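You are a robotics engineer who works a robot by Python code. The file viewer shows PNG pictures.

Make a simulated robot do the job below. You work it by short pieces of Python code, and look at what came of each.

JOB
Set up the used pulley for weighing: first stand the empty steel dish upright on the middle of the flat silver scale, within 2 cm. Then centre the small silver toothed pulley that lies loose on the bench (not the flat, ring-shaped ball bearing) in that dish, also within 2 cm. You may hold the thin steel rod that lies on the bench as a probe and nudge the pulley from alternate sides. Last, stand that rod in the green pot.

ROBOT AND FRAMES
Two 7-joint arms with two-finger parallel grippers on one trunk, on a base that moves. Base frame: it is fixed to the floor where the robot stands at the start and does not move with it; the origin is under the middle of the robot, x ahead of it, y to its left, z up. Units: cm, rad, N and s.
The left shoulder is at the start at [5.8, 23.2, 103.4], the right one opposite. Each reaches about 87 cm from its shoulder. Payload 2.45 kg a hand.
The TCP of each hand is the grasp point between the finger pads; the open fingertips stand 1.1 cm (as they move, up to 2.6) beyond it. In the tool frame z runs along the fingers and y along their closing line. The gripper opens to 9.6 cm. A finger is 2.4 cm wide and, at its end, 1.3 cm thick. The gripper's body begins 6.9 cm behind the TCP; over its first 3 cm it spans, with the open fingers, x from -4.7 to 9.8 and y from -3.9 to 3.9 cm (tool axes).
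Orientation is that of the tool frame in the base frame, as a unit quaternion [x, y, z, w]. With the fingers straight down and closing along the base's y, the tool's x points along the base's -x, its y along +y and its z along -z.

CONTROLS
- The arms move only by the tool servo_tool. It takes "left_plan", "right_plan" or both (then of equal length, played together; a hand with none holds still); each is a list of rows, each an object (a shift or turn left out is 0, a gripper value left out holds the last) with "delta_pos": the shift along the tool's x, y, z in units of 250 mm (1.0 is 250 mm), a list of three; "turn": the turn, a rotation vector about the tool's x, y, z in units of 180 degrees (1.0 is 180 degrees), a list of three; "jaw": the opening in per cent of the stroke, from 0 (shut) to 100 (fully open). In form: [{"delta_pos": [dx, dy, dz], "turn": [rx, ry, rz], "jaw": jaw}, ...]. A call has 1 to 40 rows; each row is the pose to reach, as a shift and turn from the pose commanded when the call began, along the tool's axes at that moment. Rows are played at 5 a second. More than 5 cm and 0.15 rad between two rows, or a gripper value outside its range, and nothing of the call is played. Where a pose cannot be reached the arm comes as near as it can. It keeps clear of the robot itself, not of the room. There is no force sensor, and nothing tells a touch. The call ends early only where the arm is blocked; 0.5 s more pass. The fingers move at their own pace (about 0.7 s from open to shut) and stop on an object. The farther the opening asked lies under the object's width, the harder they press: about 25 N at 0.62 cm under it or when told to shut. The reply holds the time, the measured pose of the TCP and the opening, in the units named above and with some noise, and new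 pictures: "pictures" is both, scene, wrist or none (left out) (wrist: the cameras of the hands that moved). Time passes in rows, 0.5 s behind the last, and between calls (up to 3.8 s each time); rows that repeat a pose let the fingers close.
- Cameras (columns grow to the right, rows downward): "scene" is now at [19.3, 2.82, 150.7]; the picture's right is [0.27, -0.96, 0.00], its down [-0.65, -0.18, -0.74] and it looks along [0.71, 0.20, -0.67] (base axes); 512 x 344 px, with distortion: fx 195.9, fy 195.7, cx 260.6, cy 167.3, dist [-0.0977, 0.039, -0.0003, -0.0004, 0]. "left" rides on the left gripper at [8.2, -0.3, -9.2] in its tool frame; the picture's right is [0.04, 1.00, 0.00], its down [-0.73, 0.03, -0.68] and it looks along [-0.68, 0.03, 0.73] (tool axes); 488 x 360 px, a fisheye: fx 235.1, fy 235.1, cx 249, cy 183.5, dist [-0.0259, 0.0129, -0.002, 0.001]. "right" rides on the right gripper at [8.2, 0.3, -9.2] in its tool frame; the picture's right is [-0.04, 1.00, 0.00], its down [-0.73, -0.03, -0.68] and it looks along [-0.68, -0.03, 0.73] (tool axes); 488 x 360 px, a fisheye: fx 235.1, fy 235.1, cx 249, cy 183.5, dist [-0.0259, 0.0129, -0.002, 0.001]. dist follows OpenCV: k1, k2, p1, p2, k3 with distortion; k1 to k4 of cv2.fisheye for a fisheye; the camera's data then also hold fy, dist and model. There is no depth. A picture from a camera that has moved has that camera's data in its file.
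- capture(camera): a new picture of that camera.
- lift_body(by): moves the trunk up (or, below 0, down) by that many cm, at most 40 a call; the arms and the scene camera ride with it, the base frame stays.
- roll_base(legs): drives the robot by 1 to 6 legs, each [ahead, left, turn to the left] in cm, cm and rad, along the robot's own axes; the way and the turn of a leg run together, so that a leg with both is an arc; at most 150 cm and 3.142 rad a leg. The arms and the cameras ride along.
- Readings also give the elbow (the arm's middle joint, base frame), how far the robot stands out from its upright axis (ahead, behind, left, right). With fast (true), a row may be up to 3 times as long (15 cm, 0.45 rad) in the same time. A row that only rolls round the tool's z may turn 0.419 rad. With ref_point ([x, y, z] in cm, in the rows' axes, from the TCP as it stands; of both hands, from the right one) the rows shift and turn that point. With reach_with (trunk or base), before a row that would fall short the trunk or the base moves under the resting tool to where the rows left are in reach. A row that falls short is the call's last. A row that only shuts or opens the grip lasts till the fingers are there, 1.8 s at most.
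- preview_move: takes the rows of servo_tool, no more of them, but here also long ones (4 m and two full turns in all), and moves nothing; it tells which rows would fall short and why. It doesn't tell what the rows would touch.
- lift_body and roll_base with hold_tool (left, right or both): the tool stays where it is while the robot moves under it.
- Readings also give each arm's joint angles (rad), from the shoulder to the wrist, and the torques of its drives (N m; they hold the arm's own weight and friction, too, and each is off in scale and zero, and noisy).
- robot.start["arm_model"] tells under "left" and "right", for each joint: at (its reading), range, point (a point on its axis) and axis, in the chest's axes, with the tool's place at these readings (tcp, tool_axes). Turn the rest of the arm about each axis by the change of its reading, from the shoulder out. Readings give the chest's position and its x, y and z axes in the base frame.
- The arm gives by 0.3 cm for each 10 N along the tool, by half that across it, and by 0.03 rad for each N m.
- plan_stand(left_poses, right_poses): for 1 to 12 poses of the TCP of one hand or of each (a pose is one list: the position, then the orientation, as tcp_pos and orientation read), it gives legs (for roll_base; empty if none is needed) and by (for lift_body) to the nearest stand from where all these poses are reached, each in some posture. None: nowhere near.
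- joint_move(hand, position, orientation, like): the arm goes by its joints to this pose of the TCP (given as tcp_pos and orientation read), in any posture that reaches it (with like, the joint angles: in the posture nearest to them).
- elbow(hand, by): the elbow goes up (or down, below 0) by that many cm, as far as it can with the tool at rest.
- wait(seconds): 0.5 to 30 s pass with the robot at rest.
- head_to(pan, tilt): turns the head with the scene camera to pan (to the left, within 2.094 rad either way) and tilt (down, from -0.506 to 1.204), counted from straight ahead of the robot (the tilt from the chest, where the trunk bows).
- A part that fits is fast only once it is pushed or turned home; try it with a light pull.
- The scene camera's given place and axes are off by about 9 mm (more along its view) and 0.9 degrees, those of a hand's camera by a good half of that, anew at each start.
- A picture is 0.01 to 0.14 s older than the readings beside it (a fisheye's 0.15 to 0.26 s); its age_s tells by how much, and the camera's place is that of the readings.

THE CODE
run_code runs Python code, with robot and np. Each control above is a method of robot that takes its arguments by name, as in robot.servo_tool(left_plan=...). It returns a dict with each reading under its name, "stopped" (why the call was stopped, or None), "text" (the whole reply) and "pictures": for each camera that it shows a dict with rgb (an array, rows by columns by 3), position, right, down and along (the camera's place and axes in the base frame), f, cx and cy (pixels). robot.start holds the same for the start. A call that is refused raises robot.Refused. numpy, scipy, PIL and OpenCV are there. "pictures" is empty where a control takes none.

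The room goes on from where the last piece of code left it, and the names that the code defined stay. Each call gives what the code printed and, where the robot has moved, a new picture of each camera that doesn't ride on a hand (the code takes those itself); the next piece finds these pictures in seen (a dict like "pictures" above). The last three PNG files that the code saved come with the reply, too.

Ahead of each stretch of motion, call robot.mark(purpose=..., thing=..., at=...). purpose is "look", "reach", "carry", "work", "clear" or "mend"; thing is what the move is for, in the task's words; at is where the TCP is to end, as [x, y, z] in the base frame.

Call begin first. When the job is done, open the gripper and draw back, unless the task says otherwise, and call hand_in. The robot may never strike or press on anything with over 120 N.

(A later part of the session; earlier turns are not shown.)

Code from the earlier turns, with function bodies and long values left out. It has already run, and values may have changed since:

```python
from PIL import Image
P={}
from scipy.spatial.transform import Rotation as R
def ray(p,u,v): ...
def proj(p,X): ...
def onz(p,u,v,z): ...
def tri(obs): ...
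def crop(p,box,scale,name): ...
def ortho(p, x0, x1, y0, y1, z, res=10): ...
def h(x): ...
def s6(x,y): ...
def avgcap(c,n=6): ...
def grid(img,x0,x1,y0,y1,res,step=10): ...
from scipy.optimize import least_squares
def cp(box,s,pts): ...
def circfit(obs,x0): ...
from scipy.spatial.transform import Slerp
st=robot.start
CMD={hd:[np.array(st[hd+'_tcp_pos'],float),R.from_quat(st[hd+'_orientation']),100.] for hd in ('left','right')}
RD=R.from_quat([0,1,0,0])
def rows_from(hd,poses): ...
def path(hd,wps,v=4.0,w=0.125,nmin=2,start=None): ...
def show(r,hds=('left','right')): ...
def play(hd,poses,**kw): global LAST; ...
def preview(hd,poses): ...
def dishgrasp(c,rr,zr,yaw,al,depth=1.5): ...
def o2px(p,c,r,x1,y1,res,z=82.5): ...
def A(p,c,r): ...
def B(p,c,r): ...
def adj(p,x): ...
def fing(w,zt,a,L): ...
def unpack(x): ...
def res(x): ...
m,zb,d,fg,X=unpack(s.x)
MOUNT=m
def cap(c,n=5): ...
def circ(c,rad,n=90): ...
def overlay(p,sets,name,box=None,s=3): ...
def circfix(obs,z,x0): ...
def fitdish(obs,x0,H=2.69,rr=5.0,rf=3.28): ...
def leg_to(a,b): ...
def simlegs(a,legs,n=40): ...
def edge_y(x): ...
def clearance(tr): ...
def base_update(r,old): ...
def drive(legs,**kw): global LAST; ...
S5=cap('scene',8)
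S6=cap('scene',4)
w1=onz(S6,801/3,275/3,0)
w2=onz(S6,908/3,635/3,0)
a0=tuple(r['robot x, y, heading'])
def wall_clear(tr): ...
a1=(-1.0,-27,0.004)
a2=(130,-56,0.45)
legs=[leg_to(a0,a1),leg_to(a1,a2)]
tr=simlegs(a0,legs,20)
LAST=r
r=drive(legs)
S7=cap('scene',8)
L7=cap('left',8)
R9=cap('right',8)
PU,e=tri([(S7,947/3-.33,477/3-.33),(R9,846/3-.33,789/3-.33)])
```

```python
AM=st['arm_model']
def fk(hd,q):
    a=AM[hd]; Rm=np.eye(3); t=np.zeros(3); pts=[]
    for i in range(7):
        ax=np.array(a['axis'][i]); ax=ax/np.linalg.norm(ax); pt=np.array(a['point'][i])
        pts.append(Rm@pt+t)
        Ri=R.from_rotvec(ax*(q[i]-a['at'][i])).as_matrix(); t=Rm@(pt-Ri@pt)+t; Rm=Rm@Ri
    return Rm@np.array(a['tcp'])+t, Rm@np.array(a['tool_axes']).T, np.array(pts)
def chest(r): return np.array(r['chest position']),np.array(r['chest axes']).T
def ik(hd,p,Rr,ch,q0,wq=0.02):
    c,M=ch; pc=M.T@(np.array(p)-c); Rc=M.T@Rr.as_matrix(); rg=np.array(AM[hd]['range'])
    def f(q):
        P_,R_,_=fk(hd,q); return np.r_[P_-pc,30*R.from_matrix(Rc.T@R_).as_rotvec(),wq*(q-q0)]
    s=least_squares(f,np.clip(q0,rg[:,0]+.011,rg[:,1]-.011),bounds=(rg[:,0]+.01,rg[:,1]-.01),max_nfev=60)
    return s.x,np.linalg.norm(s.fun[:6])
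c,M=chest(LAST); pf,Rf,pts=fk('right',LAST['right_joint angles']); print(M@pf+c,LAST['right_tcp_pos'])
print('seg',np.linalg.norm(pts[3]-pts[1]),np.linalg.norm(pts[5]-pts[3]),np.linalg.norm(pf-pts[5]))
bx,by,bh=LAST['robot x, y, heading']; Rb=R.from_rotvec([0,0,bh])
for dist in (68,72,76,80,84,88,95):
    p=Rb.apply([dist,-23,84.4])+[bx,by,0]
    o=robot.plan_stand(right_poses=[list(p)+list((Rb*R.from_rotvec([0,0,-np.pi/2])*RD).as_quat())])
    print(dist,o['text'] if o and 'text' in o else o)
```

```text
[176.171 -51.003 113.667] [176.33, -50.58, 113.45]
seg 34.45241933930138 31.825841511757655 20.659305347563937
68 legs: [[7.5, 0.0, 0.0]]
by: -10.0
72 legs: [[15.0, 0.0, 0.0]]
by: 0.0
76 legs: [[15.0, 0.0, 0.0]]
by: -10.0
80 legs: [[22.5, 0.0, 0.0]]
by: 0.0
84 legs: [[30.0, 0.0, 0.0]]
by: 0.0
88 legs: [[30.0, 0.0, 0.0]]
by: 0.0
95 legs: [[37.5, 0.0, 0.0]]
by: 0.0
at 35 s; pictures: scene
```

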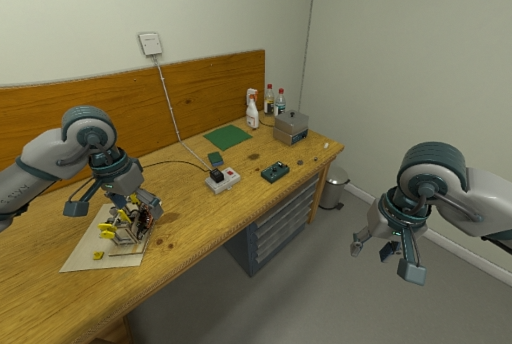

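```python
c0,M0=chest(st)
def chest_at(b):
    Rz=R.from_rotvec([0,0,b[2]]); return Rz.apply(c0-[0.09,0.06,0])+[b[0],b[1],0], Rz.as_matrix()@M0
def Rzz(a): return R.from_rotvec([0,0,a])
def toolR(free_dir,theta):
    # tool's -x points to azimuth free_dir (rad); fingers pitched toward it by theta (negative: away)
    return Rzz(free_dir)*R.from_rotvec([0,-theta,0])*RD
print(toolR(0,.3).apply([0,0,1]))
def track(hd,b,q,keys,verbose=True):
    ch=chest_at(b); rg=np.array(AM[hd]['range']); out=[]; tot=0
    for (n0,p0,r0),(n1,p1,r1) in zip(keys,keys[1:]):
        n=int(max(np.linalg.norm(np.array(p1)-p0)/6,(r0.inv()*r1).magnitude()/.25))+1; sl=Slerp([0,1],R.concatenate([r0,r1])); worst=0;ez=999
        for i in range(1,n+1):
            qn,e=ik(hd,np.array(p0)+(np.array(p1)-p0)*i/n,sl(i/n),ch,q); tot+=np.abs(qn-q).max(); q=qn; worst=max(worst,e)
            ez=min(ez,(ch[1]@fk(hd,q)[2][3]+ch[0])[2])
        out.append(worst)
        if verbose: print('  ',n1,'err %.2f'%worst,q.round(2),'margin %.2f'%np.minimum(q-rg[:,0],rg[:,1]-q).min(),'elbow z min %.0f'%ez,'turn %.2f'%(r0.inv()*r1).magnitude())
    return out,tot
d2=np.radians
for hd,b,home,q0,gx,fd,potyaw in [('right',(56,-34,2.2),(44,-14,105),LAST['right_joint angles'],77.5,np.pi,d2(50)),
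                                  ('right',(56,-34,2.2),(44,-14,105),LAST['right_joint angles'],68.5,0,d2(110)),
                                  ('left',(87,-37,0.75),(42,30,105),LAST['left_joint angles'],77.5,np.pi,d2(20)),
                                  ('left',(87,-37,0.75),(42,30,105),LAST['left_joint angles'],68.5,0,d2(90))]:
    print(hd,b,gx)
    Rh=Rzz(b[2])*RD; ph=Rzz(b[2]).apply(home)+[b[0],b[1],0]
    Rg_=toolR(fd,d2(10)); Rpot=toolR(potyaw+np.pi,-d2(70))
    keys=[('home',ph,Rh),('dish',(69,15.4,86.8),Rh),('up',(69,17,95),Rh),('rod',(gx,45,84.4),Rg_),('lift',(gx,45,92),Rg_),('over',(96,24.5,104),Rpot),('in',(96,24.5,94.5),Rpot)]
    print(track(hd,b,np.array(q0),keys)[1])
```

```text
[ 0.296  0.    -0.955]
right (56, -34, 2.2) 77.5
   dish err 0.00 [ 2.21  1.64 -1.86  2.34 -1.48  1.71 -2.43] margin 0.18 elbow z min 103 turn 0.00
   up err 0.00 [ 2.33  1.55 -1.74  2.21 -1.31  1.89 -2.44] margin 0.12 elbow z min 104 turn 0.00
   rod err 23.34 [ 2.41  1.29 -2.56  1.82 -1.98  1.03 -2.99] margin 0.01 elbow z min 99 turn 0.96
   lift err 25.08 [ 2.64  1.28 -2.56  1.88 -1.82  1.24 -2.99] margin 0.01 elbow z min 109 turn 0.00
   over err 33.82 [ 2.62  0.62 -2.56  2.5  -1.46  2.   -2.99] margin 0.01 elbow z min 112 turn 1.61
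   in err 32.60 [ 2.37  0.76 -2.56  2.5  -1.68  2.   -2.99] margin 0.01 elbow z min 116 turn 0.00
8.085698687642884
right (56, -34, 2.2) 68.5
   dish err 0.00 [ 2.21  1.64 -1.86  2.34 -1.48  1.71 -2.43] margin 0.18 elbow z min 103 turn 0.00
   up err 0.00 [ 2.33  1.55 -1.74  2.21 -1.31  1.89 -2.44] margin 0.12 elbow z min 104 turn 0.00
   rod err 0.00 [ 1.96  0.97 -1.92  0.98 -1.52  1.59 -0.96] margin 0.42 elbow z min 105 turn 2.20
   lift err 0.00 [ 2.08  0.94 -1.9   0.93 -1.53  1.73 -1.  ] margin 0.28 elbow z min 108 turn 0.00
   over err 0.00 [ 2.61  2.4  -1.4   2.07 -1.64  1.31 -0.17] margin 0.16 elbow z min 86 turn 1.78
   in err 0.00 [ 1.4   2.56 -1.63  2.1   0.21  0.2  -1.72] margin 0.01 elbow z min 83 turn 0.00
6.621380191288535
left (87, -37, 0.75) 77.5
   dish err 0.00 [ 2.36  2.1  -1.79  2.3  -1.59  2.   -2.91] margin 0.01 elbow z min 94 turn 0.00
   up err 0.00 [ 1.97  1.96 -1.3   2.18 -1.36  2.   -2.89] margin 0.01 elbow z min 98 turn 0.00
   rod err 0.00 [ 1.75  1.18 -1.51  0.95 -1.75  1.71 -1.  ] margin 0.30 elbow z min 103 turn 2.39
   lift err 0.00 [ 1.9   1.15 -1.49  0.9  -1.81  1.87 -1.04] margin 0.14 elbow z min 105 turn 0.00
   over err 0.00 [ 1.92  1.77 -1.45  2.22 -1.53  0.59  0.11] margin 0.30 elbow z min 103 turn 1.43
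   in err 0.00 [ 1.8   1.8  -1.67  2.24 -1.75  0.31  0.14] margin 0.27 elbow z min 103 turn 0.00
5.915355484845063
left (87, -37, 0.75) 68.5
   dish err 0.00 [ 2.36  2.1  -1.79  2.3  -1.59  2.   -2.91] margin 0.01 elbow z min 94 turn 0.00
   up err 0.00 [ 1.97  1.96 -1.3   2.18 -1.36  2.   -2.89] margin 0.01 elbow z min 98 turn 0.00
   rod err 14.35 [-0.8   2.41 -0.82  0.9  -2.57 -1.22 -1.98] margin 0.16 elbow z min 100 turn 0.77
   lift err 0.00 [-0.69  2.45 -0.91  0.84 -2.6  -1.36 -1.93] margin 0.12 elbow z min 117 turn 0.00
   over err 20.57 [-0.36  2.56 -0.11  2.5  -2.85  1.55 -2.99] margin 0.01 elbow z min 123 turn 2.00
   in err 18.23 [-0.58  2.56 -0.06  2.5  -2.85  1.66 -2.99] margin 0.01 elbow z min 122 turn 0.00
9.649335014074497
at 35 s; pictures: none, as the robot has not moved
```

```python
a0=tuple(LAST['robot x, y, heading']); aA=(209,-63,0.65)
legs=[leg_to(a0,aA)]; tr=simlegs(a0,legs,20); print(legs,clearance(tr).round(0))
robot.mark(purpose='reach',thing='small silver toothed pulley',at=[235.8,-12.2,84.7])
r=drive(legs)
S8=cap('scene',8); L8r=avgcap('left',8); L8=adj(L8r,MOUNT['left']); R10=cap('right',8)
crop(L8,(0,0,488,360),3,'l.png'); crop(R10,(0,0,488,360),3,'r.png'); crop(S8,(0,0,512,344),3,'s.png')
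for p in (S8,L8,R10): print(proj(p,[235.8,-12.2,82.5]))
```

```text
[[63.409095755113775, -46.19760390521207, 0.20100000000000007]] [15. 15. 15. 15. 15. 15. 15. 15. 15. 14. 14. 14. 14. 13. 13. 13. 12. 12. 11. 11. 10.]
t 39.5 stopped None
left [217.15  -6.72 114.54] err [-0.12  0.17  0.01] rot err [-0.     0.003  0.006] grip 9.62 elbow [188.85, -11.23, 120.38] q [2.902, 1.056, -2.101, 1.681, -0.986, 2.009, -2.532]
right [252.09 -45.41 113.31] err [0.04 0.32 0.31] rot err [-0.001 -0.003  0.004] grip 4.86 elbow [255.87, -75.64, 123.11] q [2.473, 0.606, -1.616, 1.656, -0.939, 1.866, -2.005]
base [208.62, -61.2, 0.653] chest [212.13, -58.37, 103.87] out [48.7, 29.9, 59.6, 46.9]
[[230.684 247.764]]
[[166.643 114.351]]
[[419.925 105.71 ]]
at 40 s; pictures: scene, l.png, r.png, s.png
```

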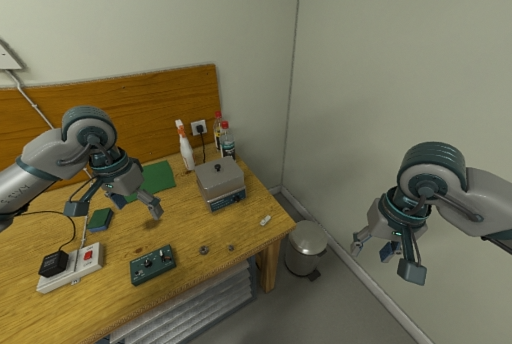

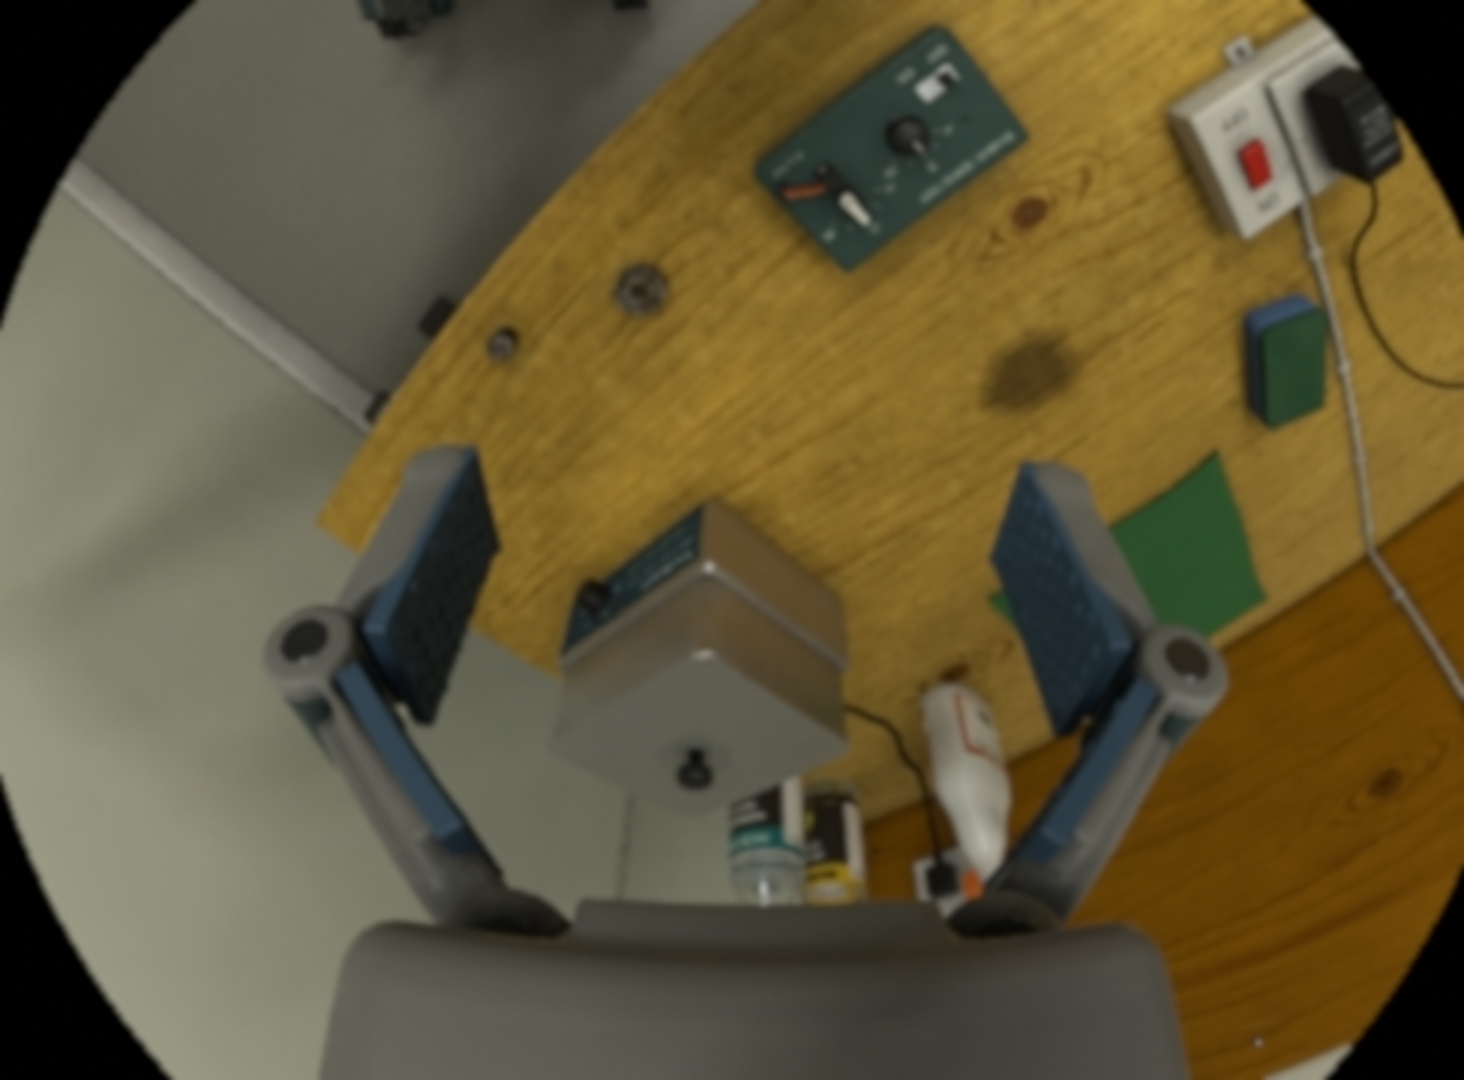

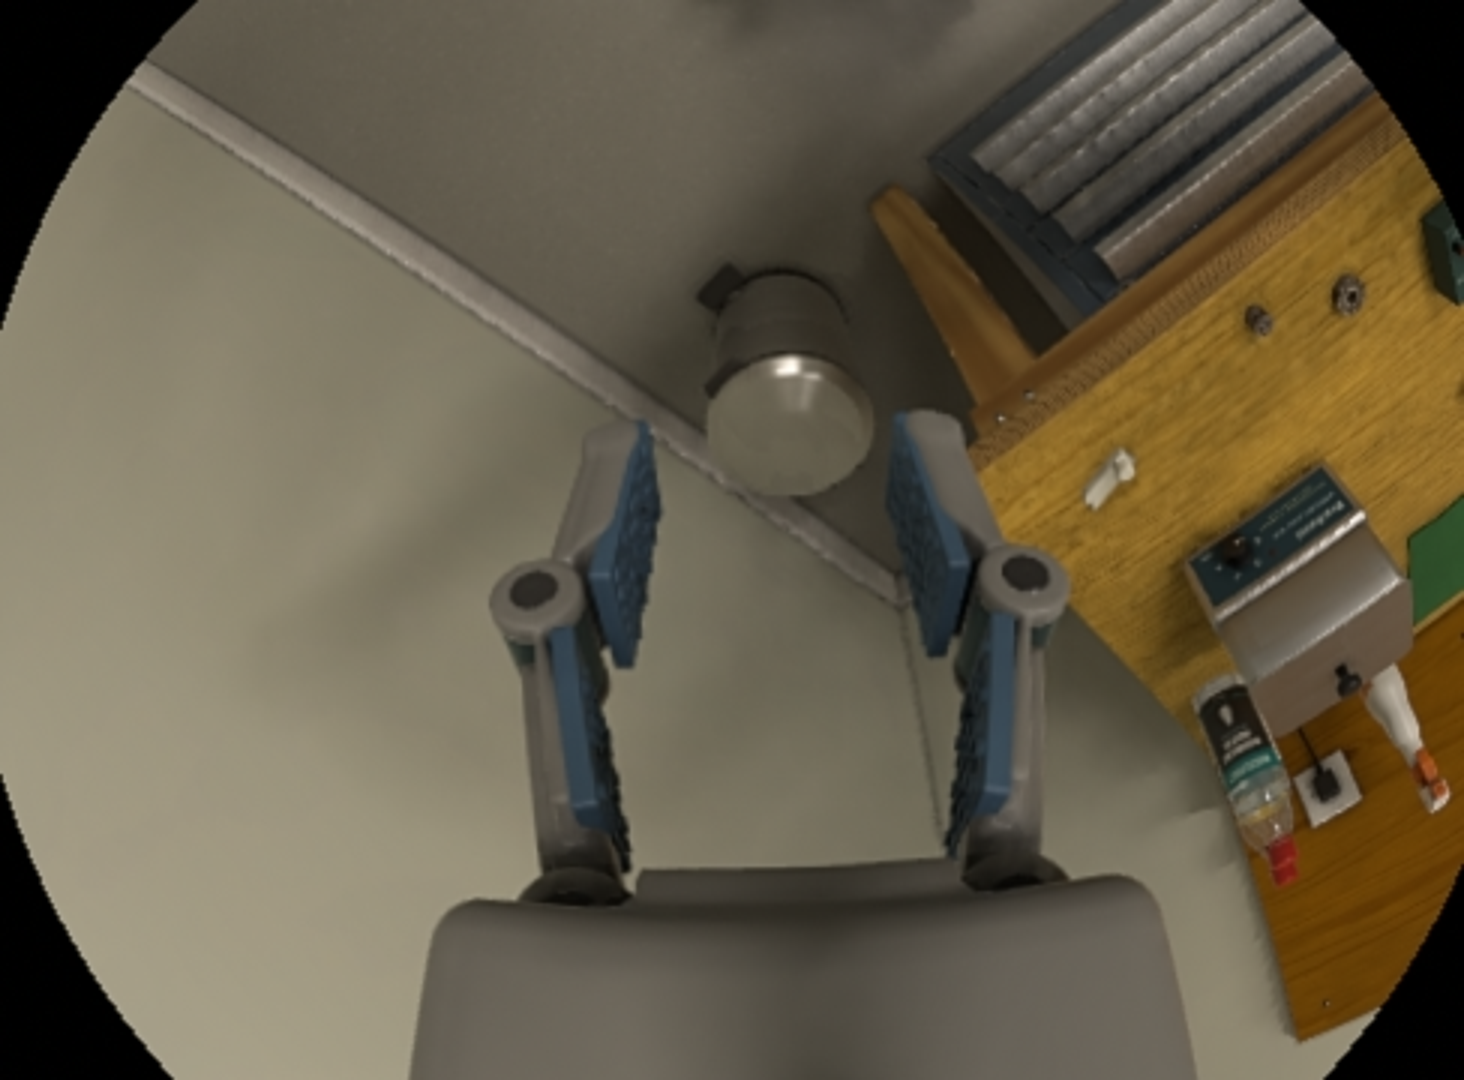

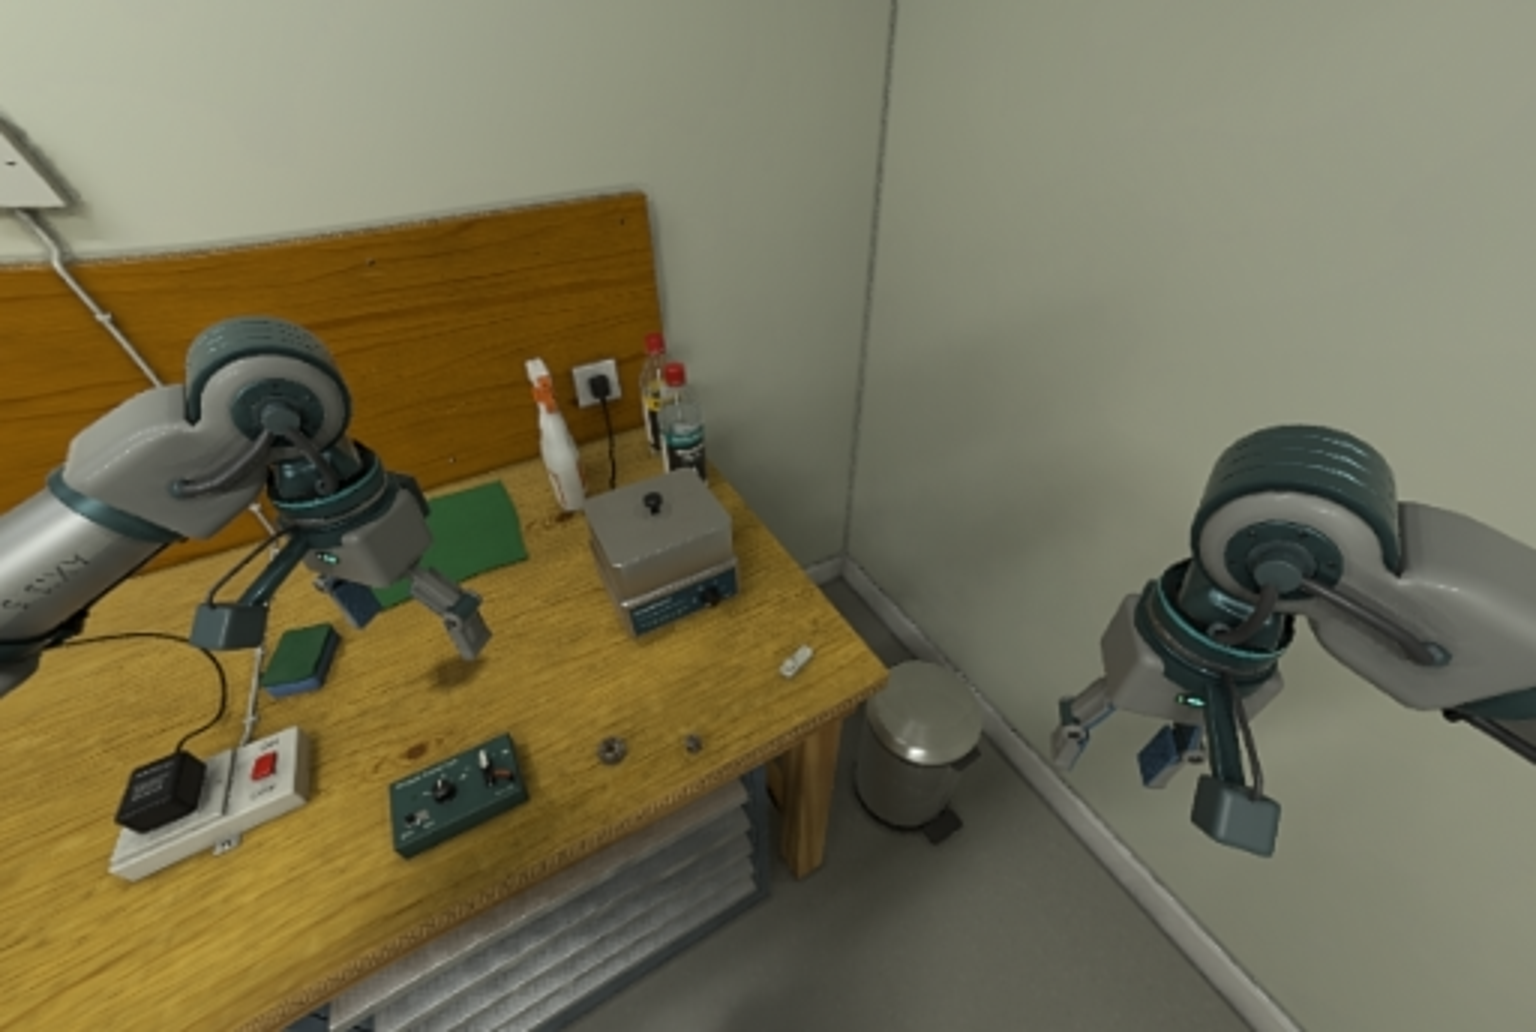

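```python
def tiles(items,name,half=12,size=480):
    T=[]
    for p,X in items:
        u,v=proj(p,X)[0]; u=int(round(u));v=int(round(v)); print('box',(u-half,v-half),'scale',size/(2*half))
        T.append(np.array(Image.fromarray(p['rgb']).crop((u-half,v-half,u+half,v+half)).resize((size,size),Image.BICUBIC)))
    Image.fromarray(np.hstack(T)).save(name)
tiles([(p,[235.8,-12.2,82.5]) for p in (S8,L8,R10)],'a.png')
crop(L8,(105,140,415,250),5,'c.png')
for n,o in {'pulley':((693,744),(503,344),(1259,321)),'bearing':((612,750),(641,289),(1349,294))}.items():
    print(n,tri([(p,u/3-.33,v/3-.33) for p,(u,v) in zip((S8,L8,R10),o)]))
```

```text
box (219, 236) scale 20.0
box (155, 102) scale 20.0
box (408, 94) scale 20.0
pulley (array([235.913, -12.026,  82.28 ]), [0.06, 0.08, 0.14])
bearing (array([227.442,  -6.659,  81.932]), [0.13, 0.17, 0.04])
at 40 s; pictures: a.png, c.png
```

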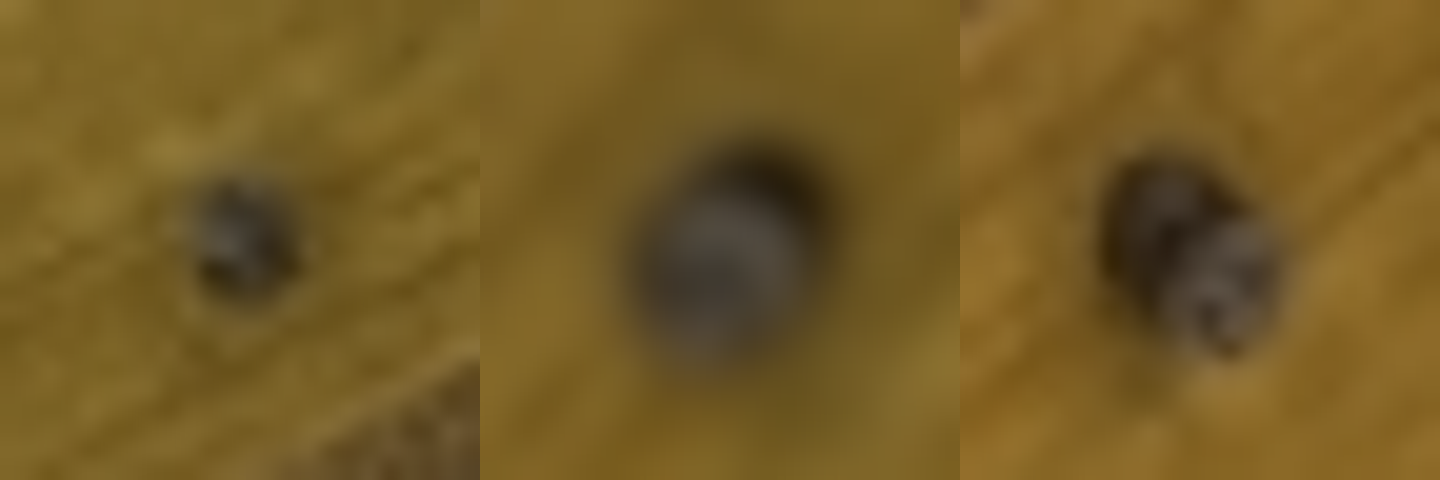

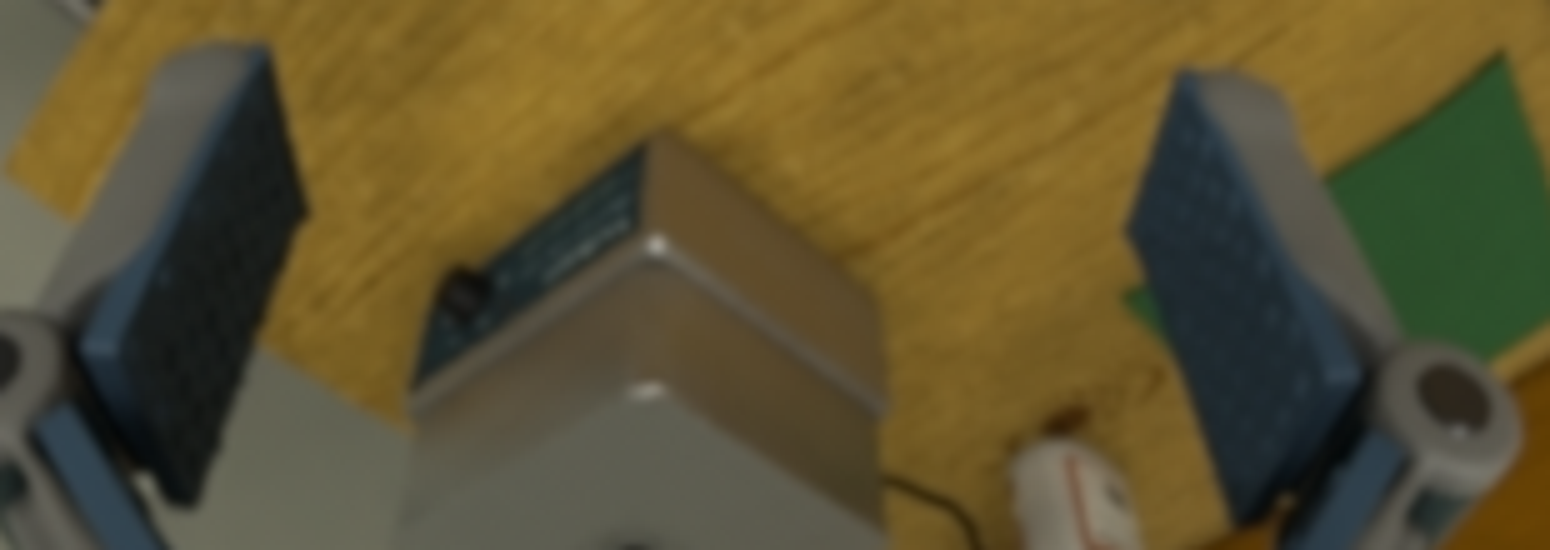

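```python
LS8=LAST
for hd in CMD:
    CMD[hd][0]=np.array(LAST[hd+'_tcp_pos']); CMD[hd][1]=R.from_quat(LAST[hd+'_orientation'])
PU=np.array([235.9,-12.0]); Rq=toolR(0.653+1.25,0)
robot.mark(purpose='reach',thing='small silver toothed pulley',at=[235.9,-12.0,84.6])
pp=path('left',[((*PU,90.5),Rq,45)]); print(len(pp)); preview('left',pp+[((*PU,84.5),Rq,45)])
r=play('left',pp)
L9r=avgcap('left',8); L9=adj(L9r,MOUNT['left']); LS9=r
crop(L9,(0,0,488,360),3,'l.png'); crop(L9,(160,40,340,230),6,'c.png')
print(proj(L9,[*PU,82.4]))
```

```text
12
every row is in reach
t 43.7 stopped None
left [235.72 -12.12  90.76] err [-0.18 -0.12  0.26] rot err [ 0.003 -0.002 -0.001] grip 4.33 elbow [204.04, -8.6, 117.95] q [2.377, 0.737, -2.175, 1.81, -1.168, 1.33, -1.012]
base [208.62, -61.2, 0.653] chest [212.09, -58.54, 103.81] out [56.4, 29.8, 52.6, 47.0]
[[244.828 112.114]]
at 44 s; pictures: scene, l.png, c.png
```

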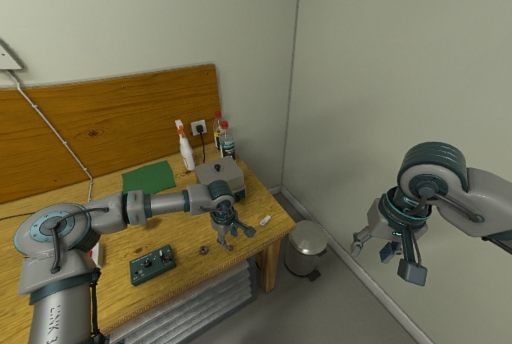

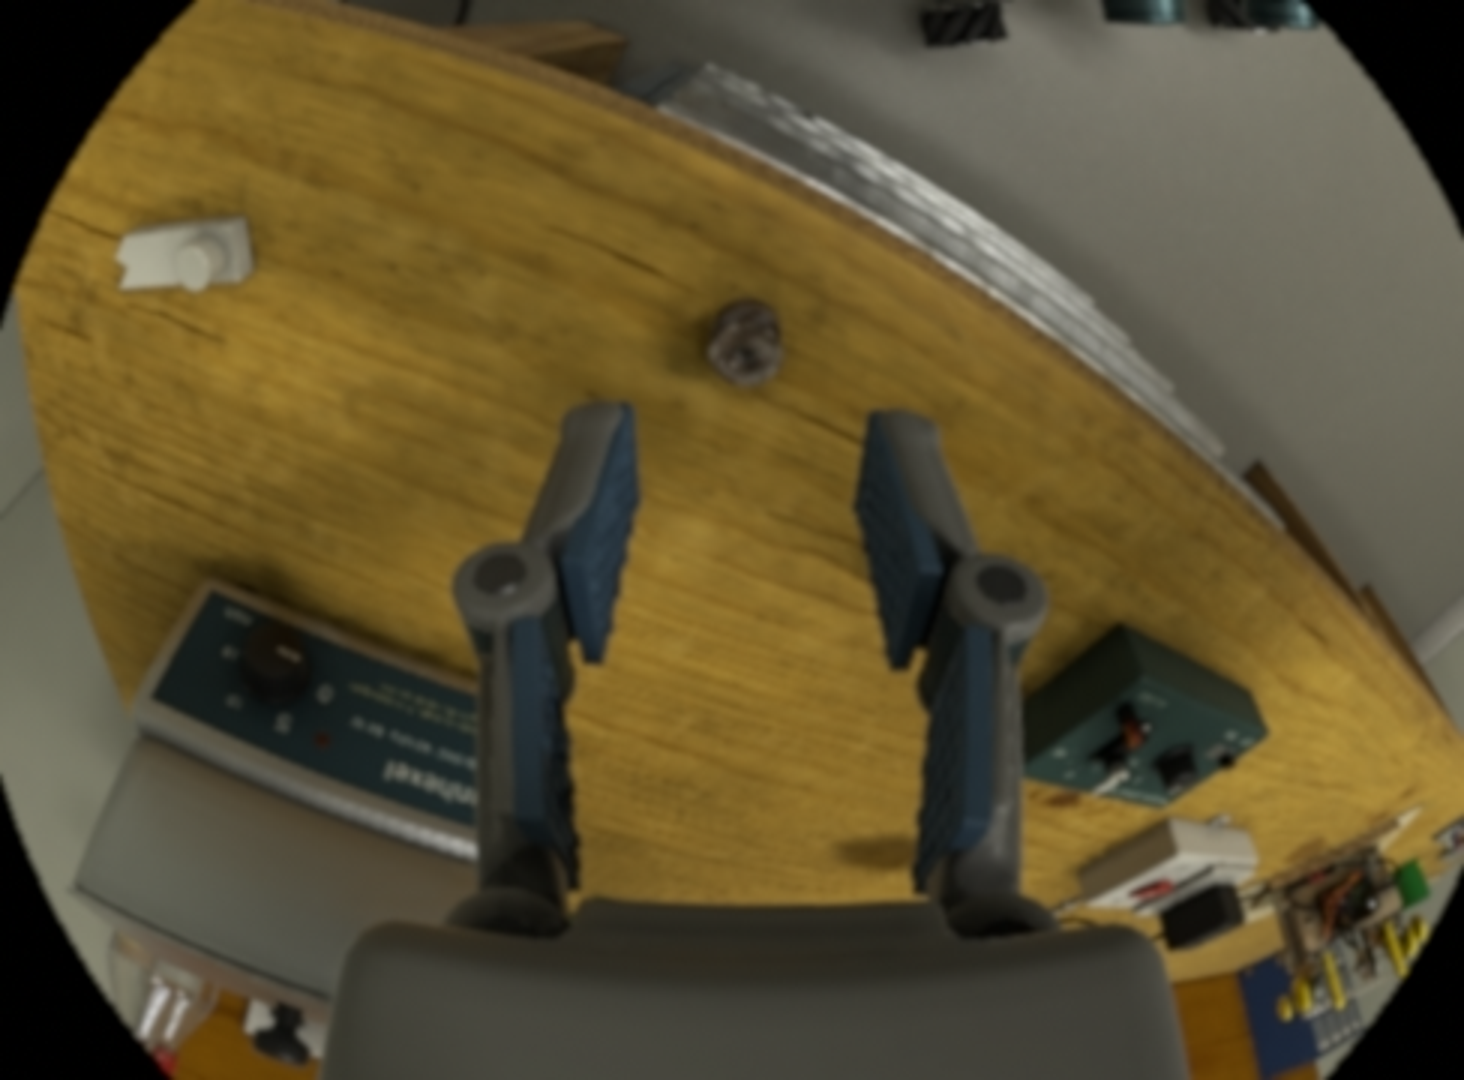

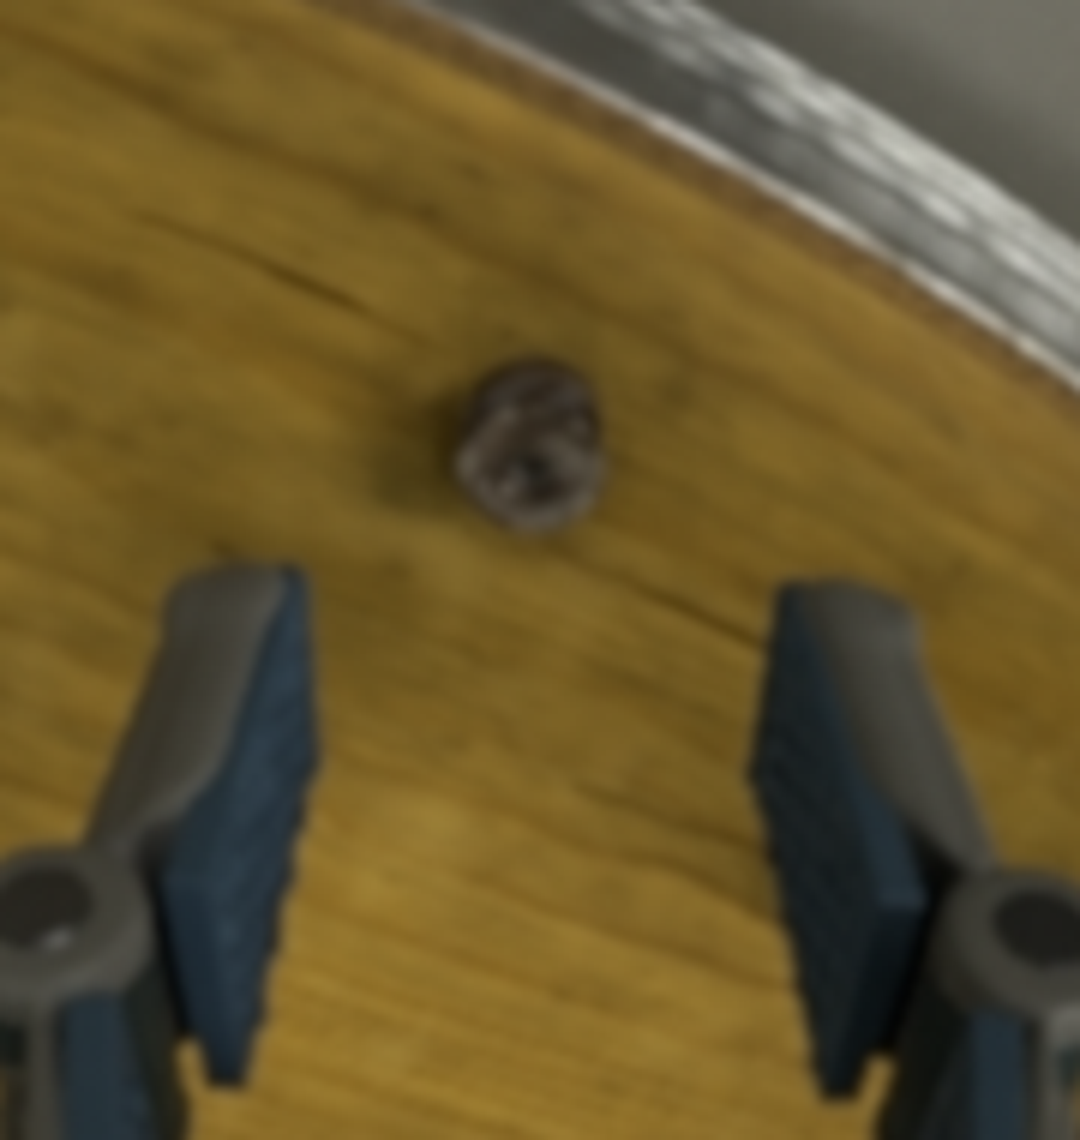

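```python
Lt=R.from_quat(st['left_orientation'])
MLc=dict(P['left']); MLc.update({k:(Lt.inv().apply(P['left'][k]-(np.array(st['left_tcp_pos']) if k=='position' else 0))) for k in ('position','right','down','along')}); MLc['rgb']=None
fl0=cp((105,140),5,[(270,45),(312,215),(115,350),(195,508),(1178,70),(1125,230),(1328,378),(1238,525)])
fl1=cp((160,40),6,[(303,567),(322,760),(222,880),(243,1087),(780,585),(750,775),(878,905),(822,1098)])
# tool-frame mount from averaged readings is noisy: use the pictures' own camera data
OBS2={'ptop':{'L9':cp((160,40),6,[(531,462)])[0],'L8':cp((155,102),20,[(236,274)])[0],'R10':cp((408,94),20,[(262,287)])[0]},
      't1':{'L9':(1137/3-.33,660/3-.33),'L8':(754/3-.33,168/3-.33),'S8':(529/3-.33,787/3-.33)},
      't2':{'L9':(1268/3-.33,735/3-.33),'L8':(941/3-.33,26/3-.33),'S8':(397/3-.33,848/3-.33)},
      't3':{'L9':(1166/3-.33,805/3-.33),'L8':(1031/3-.33,135/3-.33),'S8':(389/3-.33,786/3-.33)},
      'knot':{'L9':(1063/3-.33,800/3-.33),'L8':(1030/3-.33,212/3-.33),'S8':(415/3-.33,750/3-.33)},
      'peg':{'L9':(194/3-.33,267/3-.33),'R10':(1126/3-.33,470/3-.33),'S8':(790/3-.33,665/3-.33)},
      'bear':{'L8':(641/3-.33,290/3-.33),'R10':(1351/3-.33,296/3-.33),'S8':(612/3-.33,749/3-.33)}}
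V2={'L8':L8r,'L9':L9r}; F2={'R10':R10,'S8':S8}; n2=list(OBS2)
def res2(x):
    ml=x[:6]; z1=x[6]; X=x[7:].reshape(-1,3); C={k:adj(p,ml) for k,p in V2.items()}; C.update(F2)
    r=list(ml[:3]/.33)+list(ml[3:]/.006)+list((ml[3:]-MOUNT['left'][3:])/.005)
    for n,Xi in zip(n2,X):
        for k,uv in OBS2[n].items(): r+=list((proj(C[k],Xi)[0]-uv)/(.6 if n=='ptop' else 1.))
    mc=adj(MLc,ml)
    r+=list(((proj(mc,fing(9.62+fg[4],fg[0],fg[2],fg[3]))-fl0)/1.2).ravel())+list(((proj(mc,fing(4.33+fg[4],z1,fg[2],fg[3]))-fl1)/1.2).ravel())
    r.append((z1-2.4)/.1); return np.array(r)
CC={'L8':L8,'L9':L9,**F2}
x0=np.r_[np.zeros(6),2.4,np.ravel([tri([(CC[k],*uv) for k,uv in OBS2[n].items()])[0] for n in n2])]
s=least_squares(res2,x0,loss='soft_l1'); print(s.x[:7],np.sqrt(np.mean(s.fun**2))); print(dict(zip(n2,s.x[7:].reshape(-1,3).round(2)))); print(s.fun.round(1))
ML2=s.x[:6]; PT=s.x[7:10]
L9=adj(L9r,ML2)
print('dia',np.linalg.norm(onz(L9,*cp((160,40),6,[(455,462)])[0],PT[2])-onz(L9,*cp((160,40),6,[(607,462)])[0],PT[2])))
overlay(L9,[circ(PT,.8,24),circ((PT[0],PT[1],PT[2]-1.6),.8,24)],'a.png',box=(220,85,280,145),s=14)
```

```text
[ 0.044 -0.054  0.657  0.003 -0.001  0.004  2.442] 0.8261756564171382
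{'ptop': array([235.63, -11.99,  83.31]), 't1': array([216.9 ,  -6.46,  84.27]), 't2': array([204.06,  -4.84,  85.22]), 't3': array([204.63,   2.81,  85.06]), 'knot': array([207.55,   7.77,  82.05]), 'peg': array([252.27, -10.08,  82.87]), 'bear': array([227.47,  -6.61,  82.17])}
[ 0.1 -0.2  2.   0.4 -0.2  0.7 -0.1 -0.4 -0.1 -0.3 -0.2  0.1  0.1  3.5 -0.7 -0.1  0.  -0.3  0.6 -2.1  1.7  0.1 -0.1  0.   0.2 -0.2 -0.1 -0.8  0.5
 -0.3 -0.6 -0.3  0.3  0.   0.1  0.1  0.2  0.2  0.6  0.3 -0.5  0.2  1.5 -0.6 -1.  -0.   0.3 -0.  -0.1 -0.2  0.3 -0.9 -0.3 -1.3 -1.8  0.9  0.2  1.
  0.3  1.3  0.1  1.4 -0.7 -0.3 -0.1 -1.   0.7 -0.  -0.1 -0.7 -0.2  0.3  0.9  2.2  0.5  0.8 -0.5  0.6 -0.6 -1.2 -0.3 -1.3  0.6  0.4]
dia 1.9185617618078061
at 44 s; pictures: a.png
```

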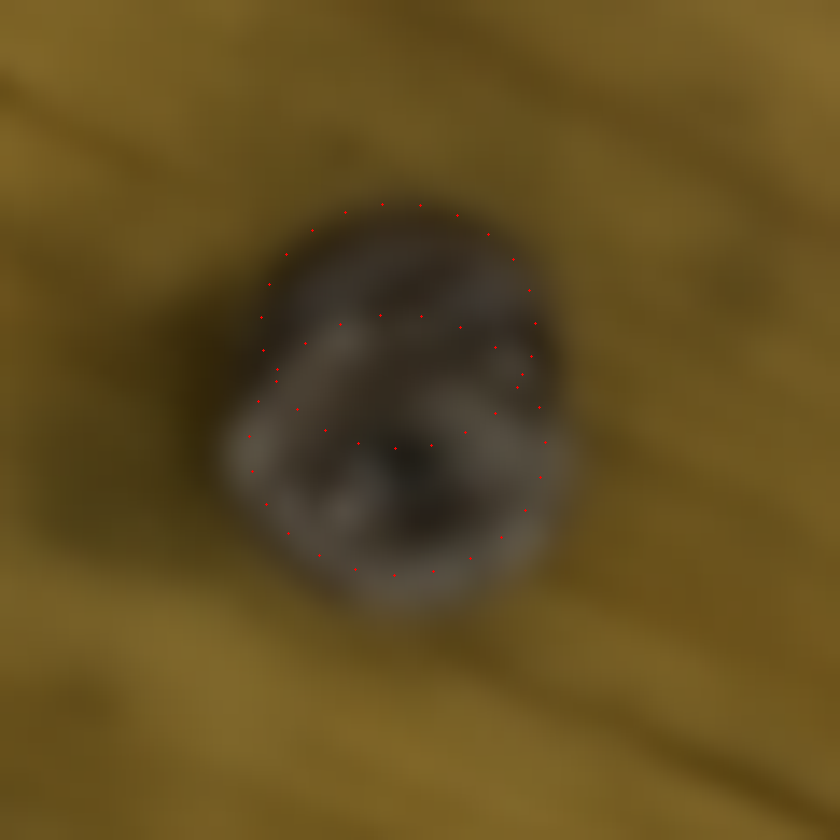

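```python
MOUNT['left']=ML2
Gp=np.array([235.72,-11.92,84.5])
r=play('left',path('left',[(Gp,Rq,45)],v=1.6))
L10r=avgcap('left',6); L10=adj(L10r,ML2)
overlay(L10,[circ(PT,.9,24),circ((PT[0],PT[1],PT[2]-1.6),.9,24)],'a.png',box=(170,90,330,230),s=6)
```

```text
t 45.3 stopped None
left [235.7  -12.07  84.78] err [-0.02 -0.15  0.28] rot err [ 0.003 -0.002 -0.001] grip 4.33 elbow [205.32, -7.26, 114.54] q [2.229, 0.754, -2.157, 1.829, -1.293, 1.258, -0.967]
base [208.62, -61.2, 0.653] chest [212.07, -58.5, 104.0] out [56.5, 29.8, 53.0, 47.1]
at 45 s; pictures: scene, a.png
```

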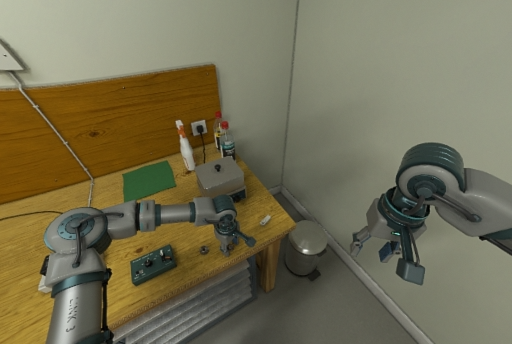

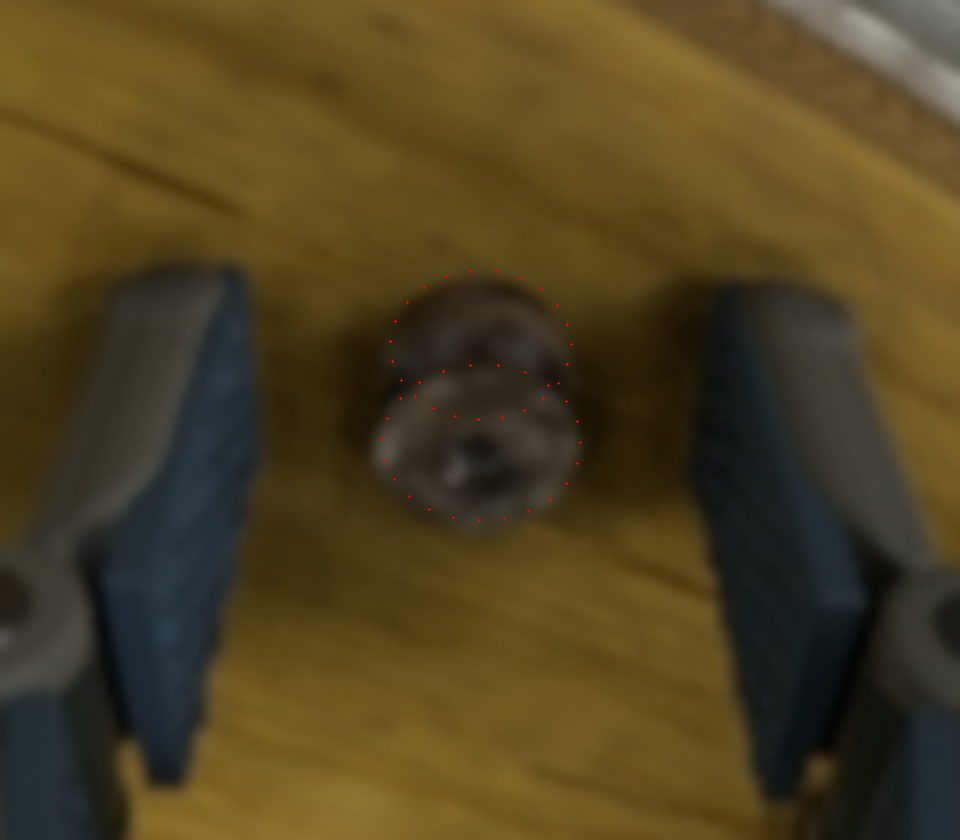

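```python
r=play('left',[(Gp,Rq,10)]); GP_meas=np.array(r['left_tcp_pos'])
L11=cap('left',4)
overlay(L11,[circ(PT,.9,24),circ((PT[0],PT[1],PT[2]-1.6),.9,24)],'a.png',box=(170,90,330,230),s=6)
if 1.2<r['left_grip_width']<2.3:
    b=LAST['robot x, y, heading']; Cp=Rzz(b[2]).apply([44,29,105])+[b[0],b[1],0]
    robot.mark(purpose='carry',thing='small silver toothed pulley',at=[69.1,15.4,87.0])
    Rc=toolR(0.653+1.6,0)
    r=play('left',path('left',[(Gp+[0,0,4],Rq,10),(Cp,Rc,10)],v=3.6))
    L12=cap('left',4); crop(L12,(170,90,330,230),6,'b.png')
```

```text
t 46.0 stopped None
left [235.69 -12.11  84.59] err [-0.03 -0.19  0.09] rot err [ 0.002 -0.001 -0.001] grip 1.76 elbow [205.29, -6.83, 114.63] q [2.227, 0.754, -2.157, 1.829, -1.293, 1.257, -0.967]
base [208.62, -61.2, 0.653] chest [212.08, -58.49, 104.0] out [56.6, 29.8, 53.0, 47.1]
t 48.1 stopped None
left [225.9  -11.8  104.96] err [-0.05 -0.37 -0.04] rot err [-0.002  0.001 -0.003] grip 1.76 elbow [194.33, -9.69, 120.21] q [2.684, 0.951, -2.077, 1.874, -1.011, 1.698, -0.724]
base [208.62, -61.2, 0.653] chest [212.16, -58.5, 103.68] out [49.1, 29.8, 57.6, 47.0]
at 48 s; pictures: scene, a.png, b.png
```

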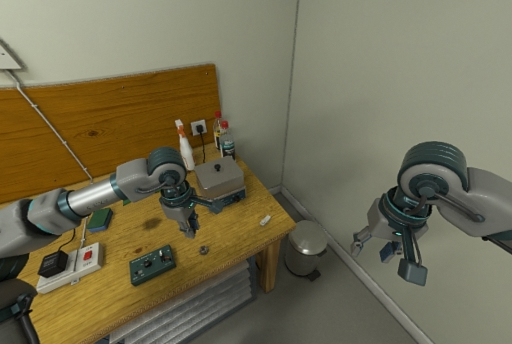

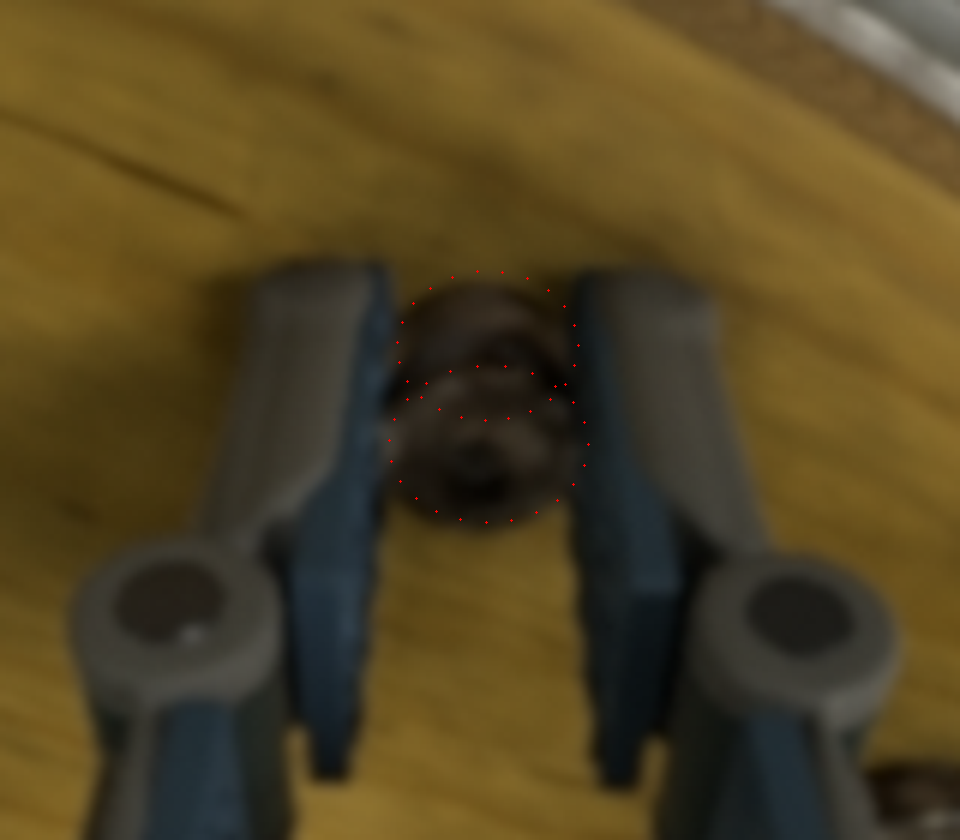

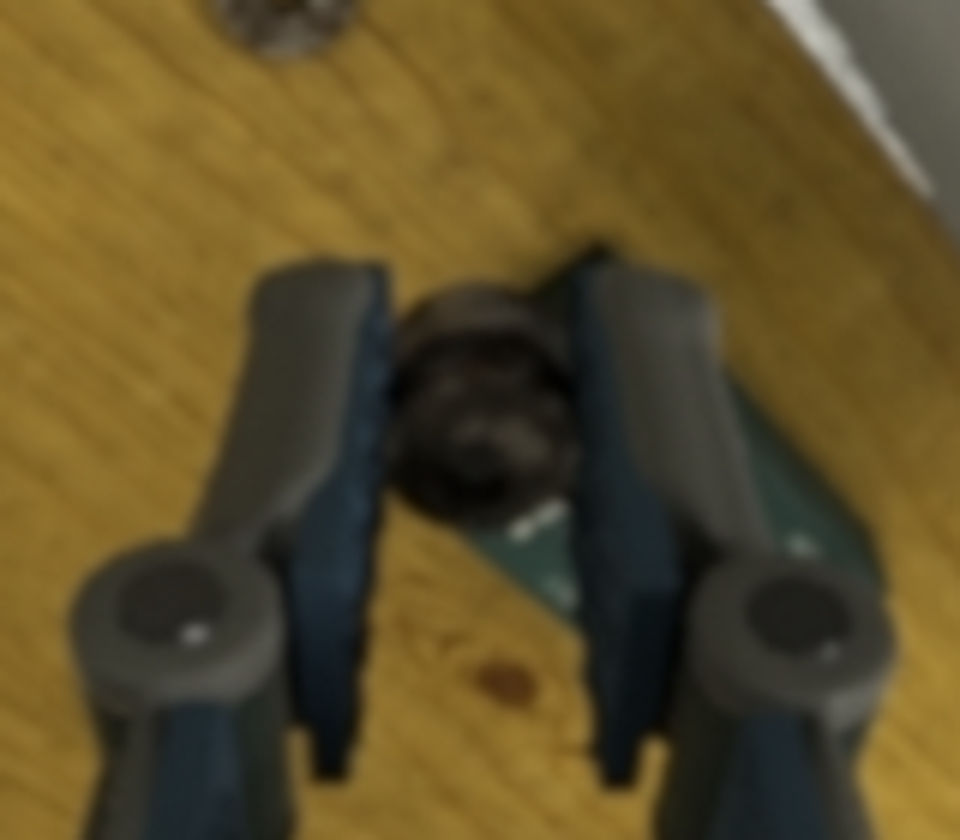

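```python
a0=tuple(LAST['robot x, y, heading']); aB=(85,-37.5,0.8); aM=(120,-50,0.76)
legs=[leg_to(a0,aM),leg_to(aM,aB)]; tr=simlegs(a0,legs,12); print(legs,clearance(tr).round(0))
r=robot.head_to(pan=1.1,tilt=0.92); LAST=r
r=drive(legs)
S9=cap('scene',8); L13=cap('left',6); R11=cap('right',6)
crop(L13,(0,0,488,360),3,'l.png'); crop(R11,(0,0,488,360),3,'r.png'); crop(S9,(0,0,512,344),3,'s.png')
```

```text
[[-60.16572833894946, 66.08060586219099, 0.1070000000000002], [-16.09205387256021, 33.50343241465798, 0.040000000000000036]] [9. 8. 8. 7. 7. 7. 7. 7. 7. 7. 7. 7. 8. 7. 6. 6. 5. 4. 3. 3. 2. 1. 1. 0. 0.]
t 56.8 stopped None
left [ 98.48  16.09 105.02] err [ 0.09 -0.19  0.02] rot err [-0.004  0.002 -0.006] grip 1.76 elbow [67.21, 14.56, 120.55] q [2.684, 0.951, -2.077, 1.876, -1.012, 1.698, -0.726]
right [128.34 -14.63 113.37] err [ 0.02 -0.22  0.06] rot err [ 0.002 -0.001 -0.004] grip 4.86 elbow [135.28, -43.78, 123.16] q [2.475, 0.604, -1.614, 1.656, -0.937, 1.868, -2.004]
base [86.99, -35.17, 0.77] chest [90.15, -31.9, 103.6] out [49.1, 30.8, 57.7, 46.9]
at 57 s; pictures: scene, l.png, r.png, s.png
```

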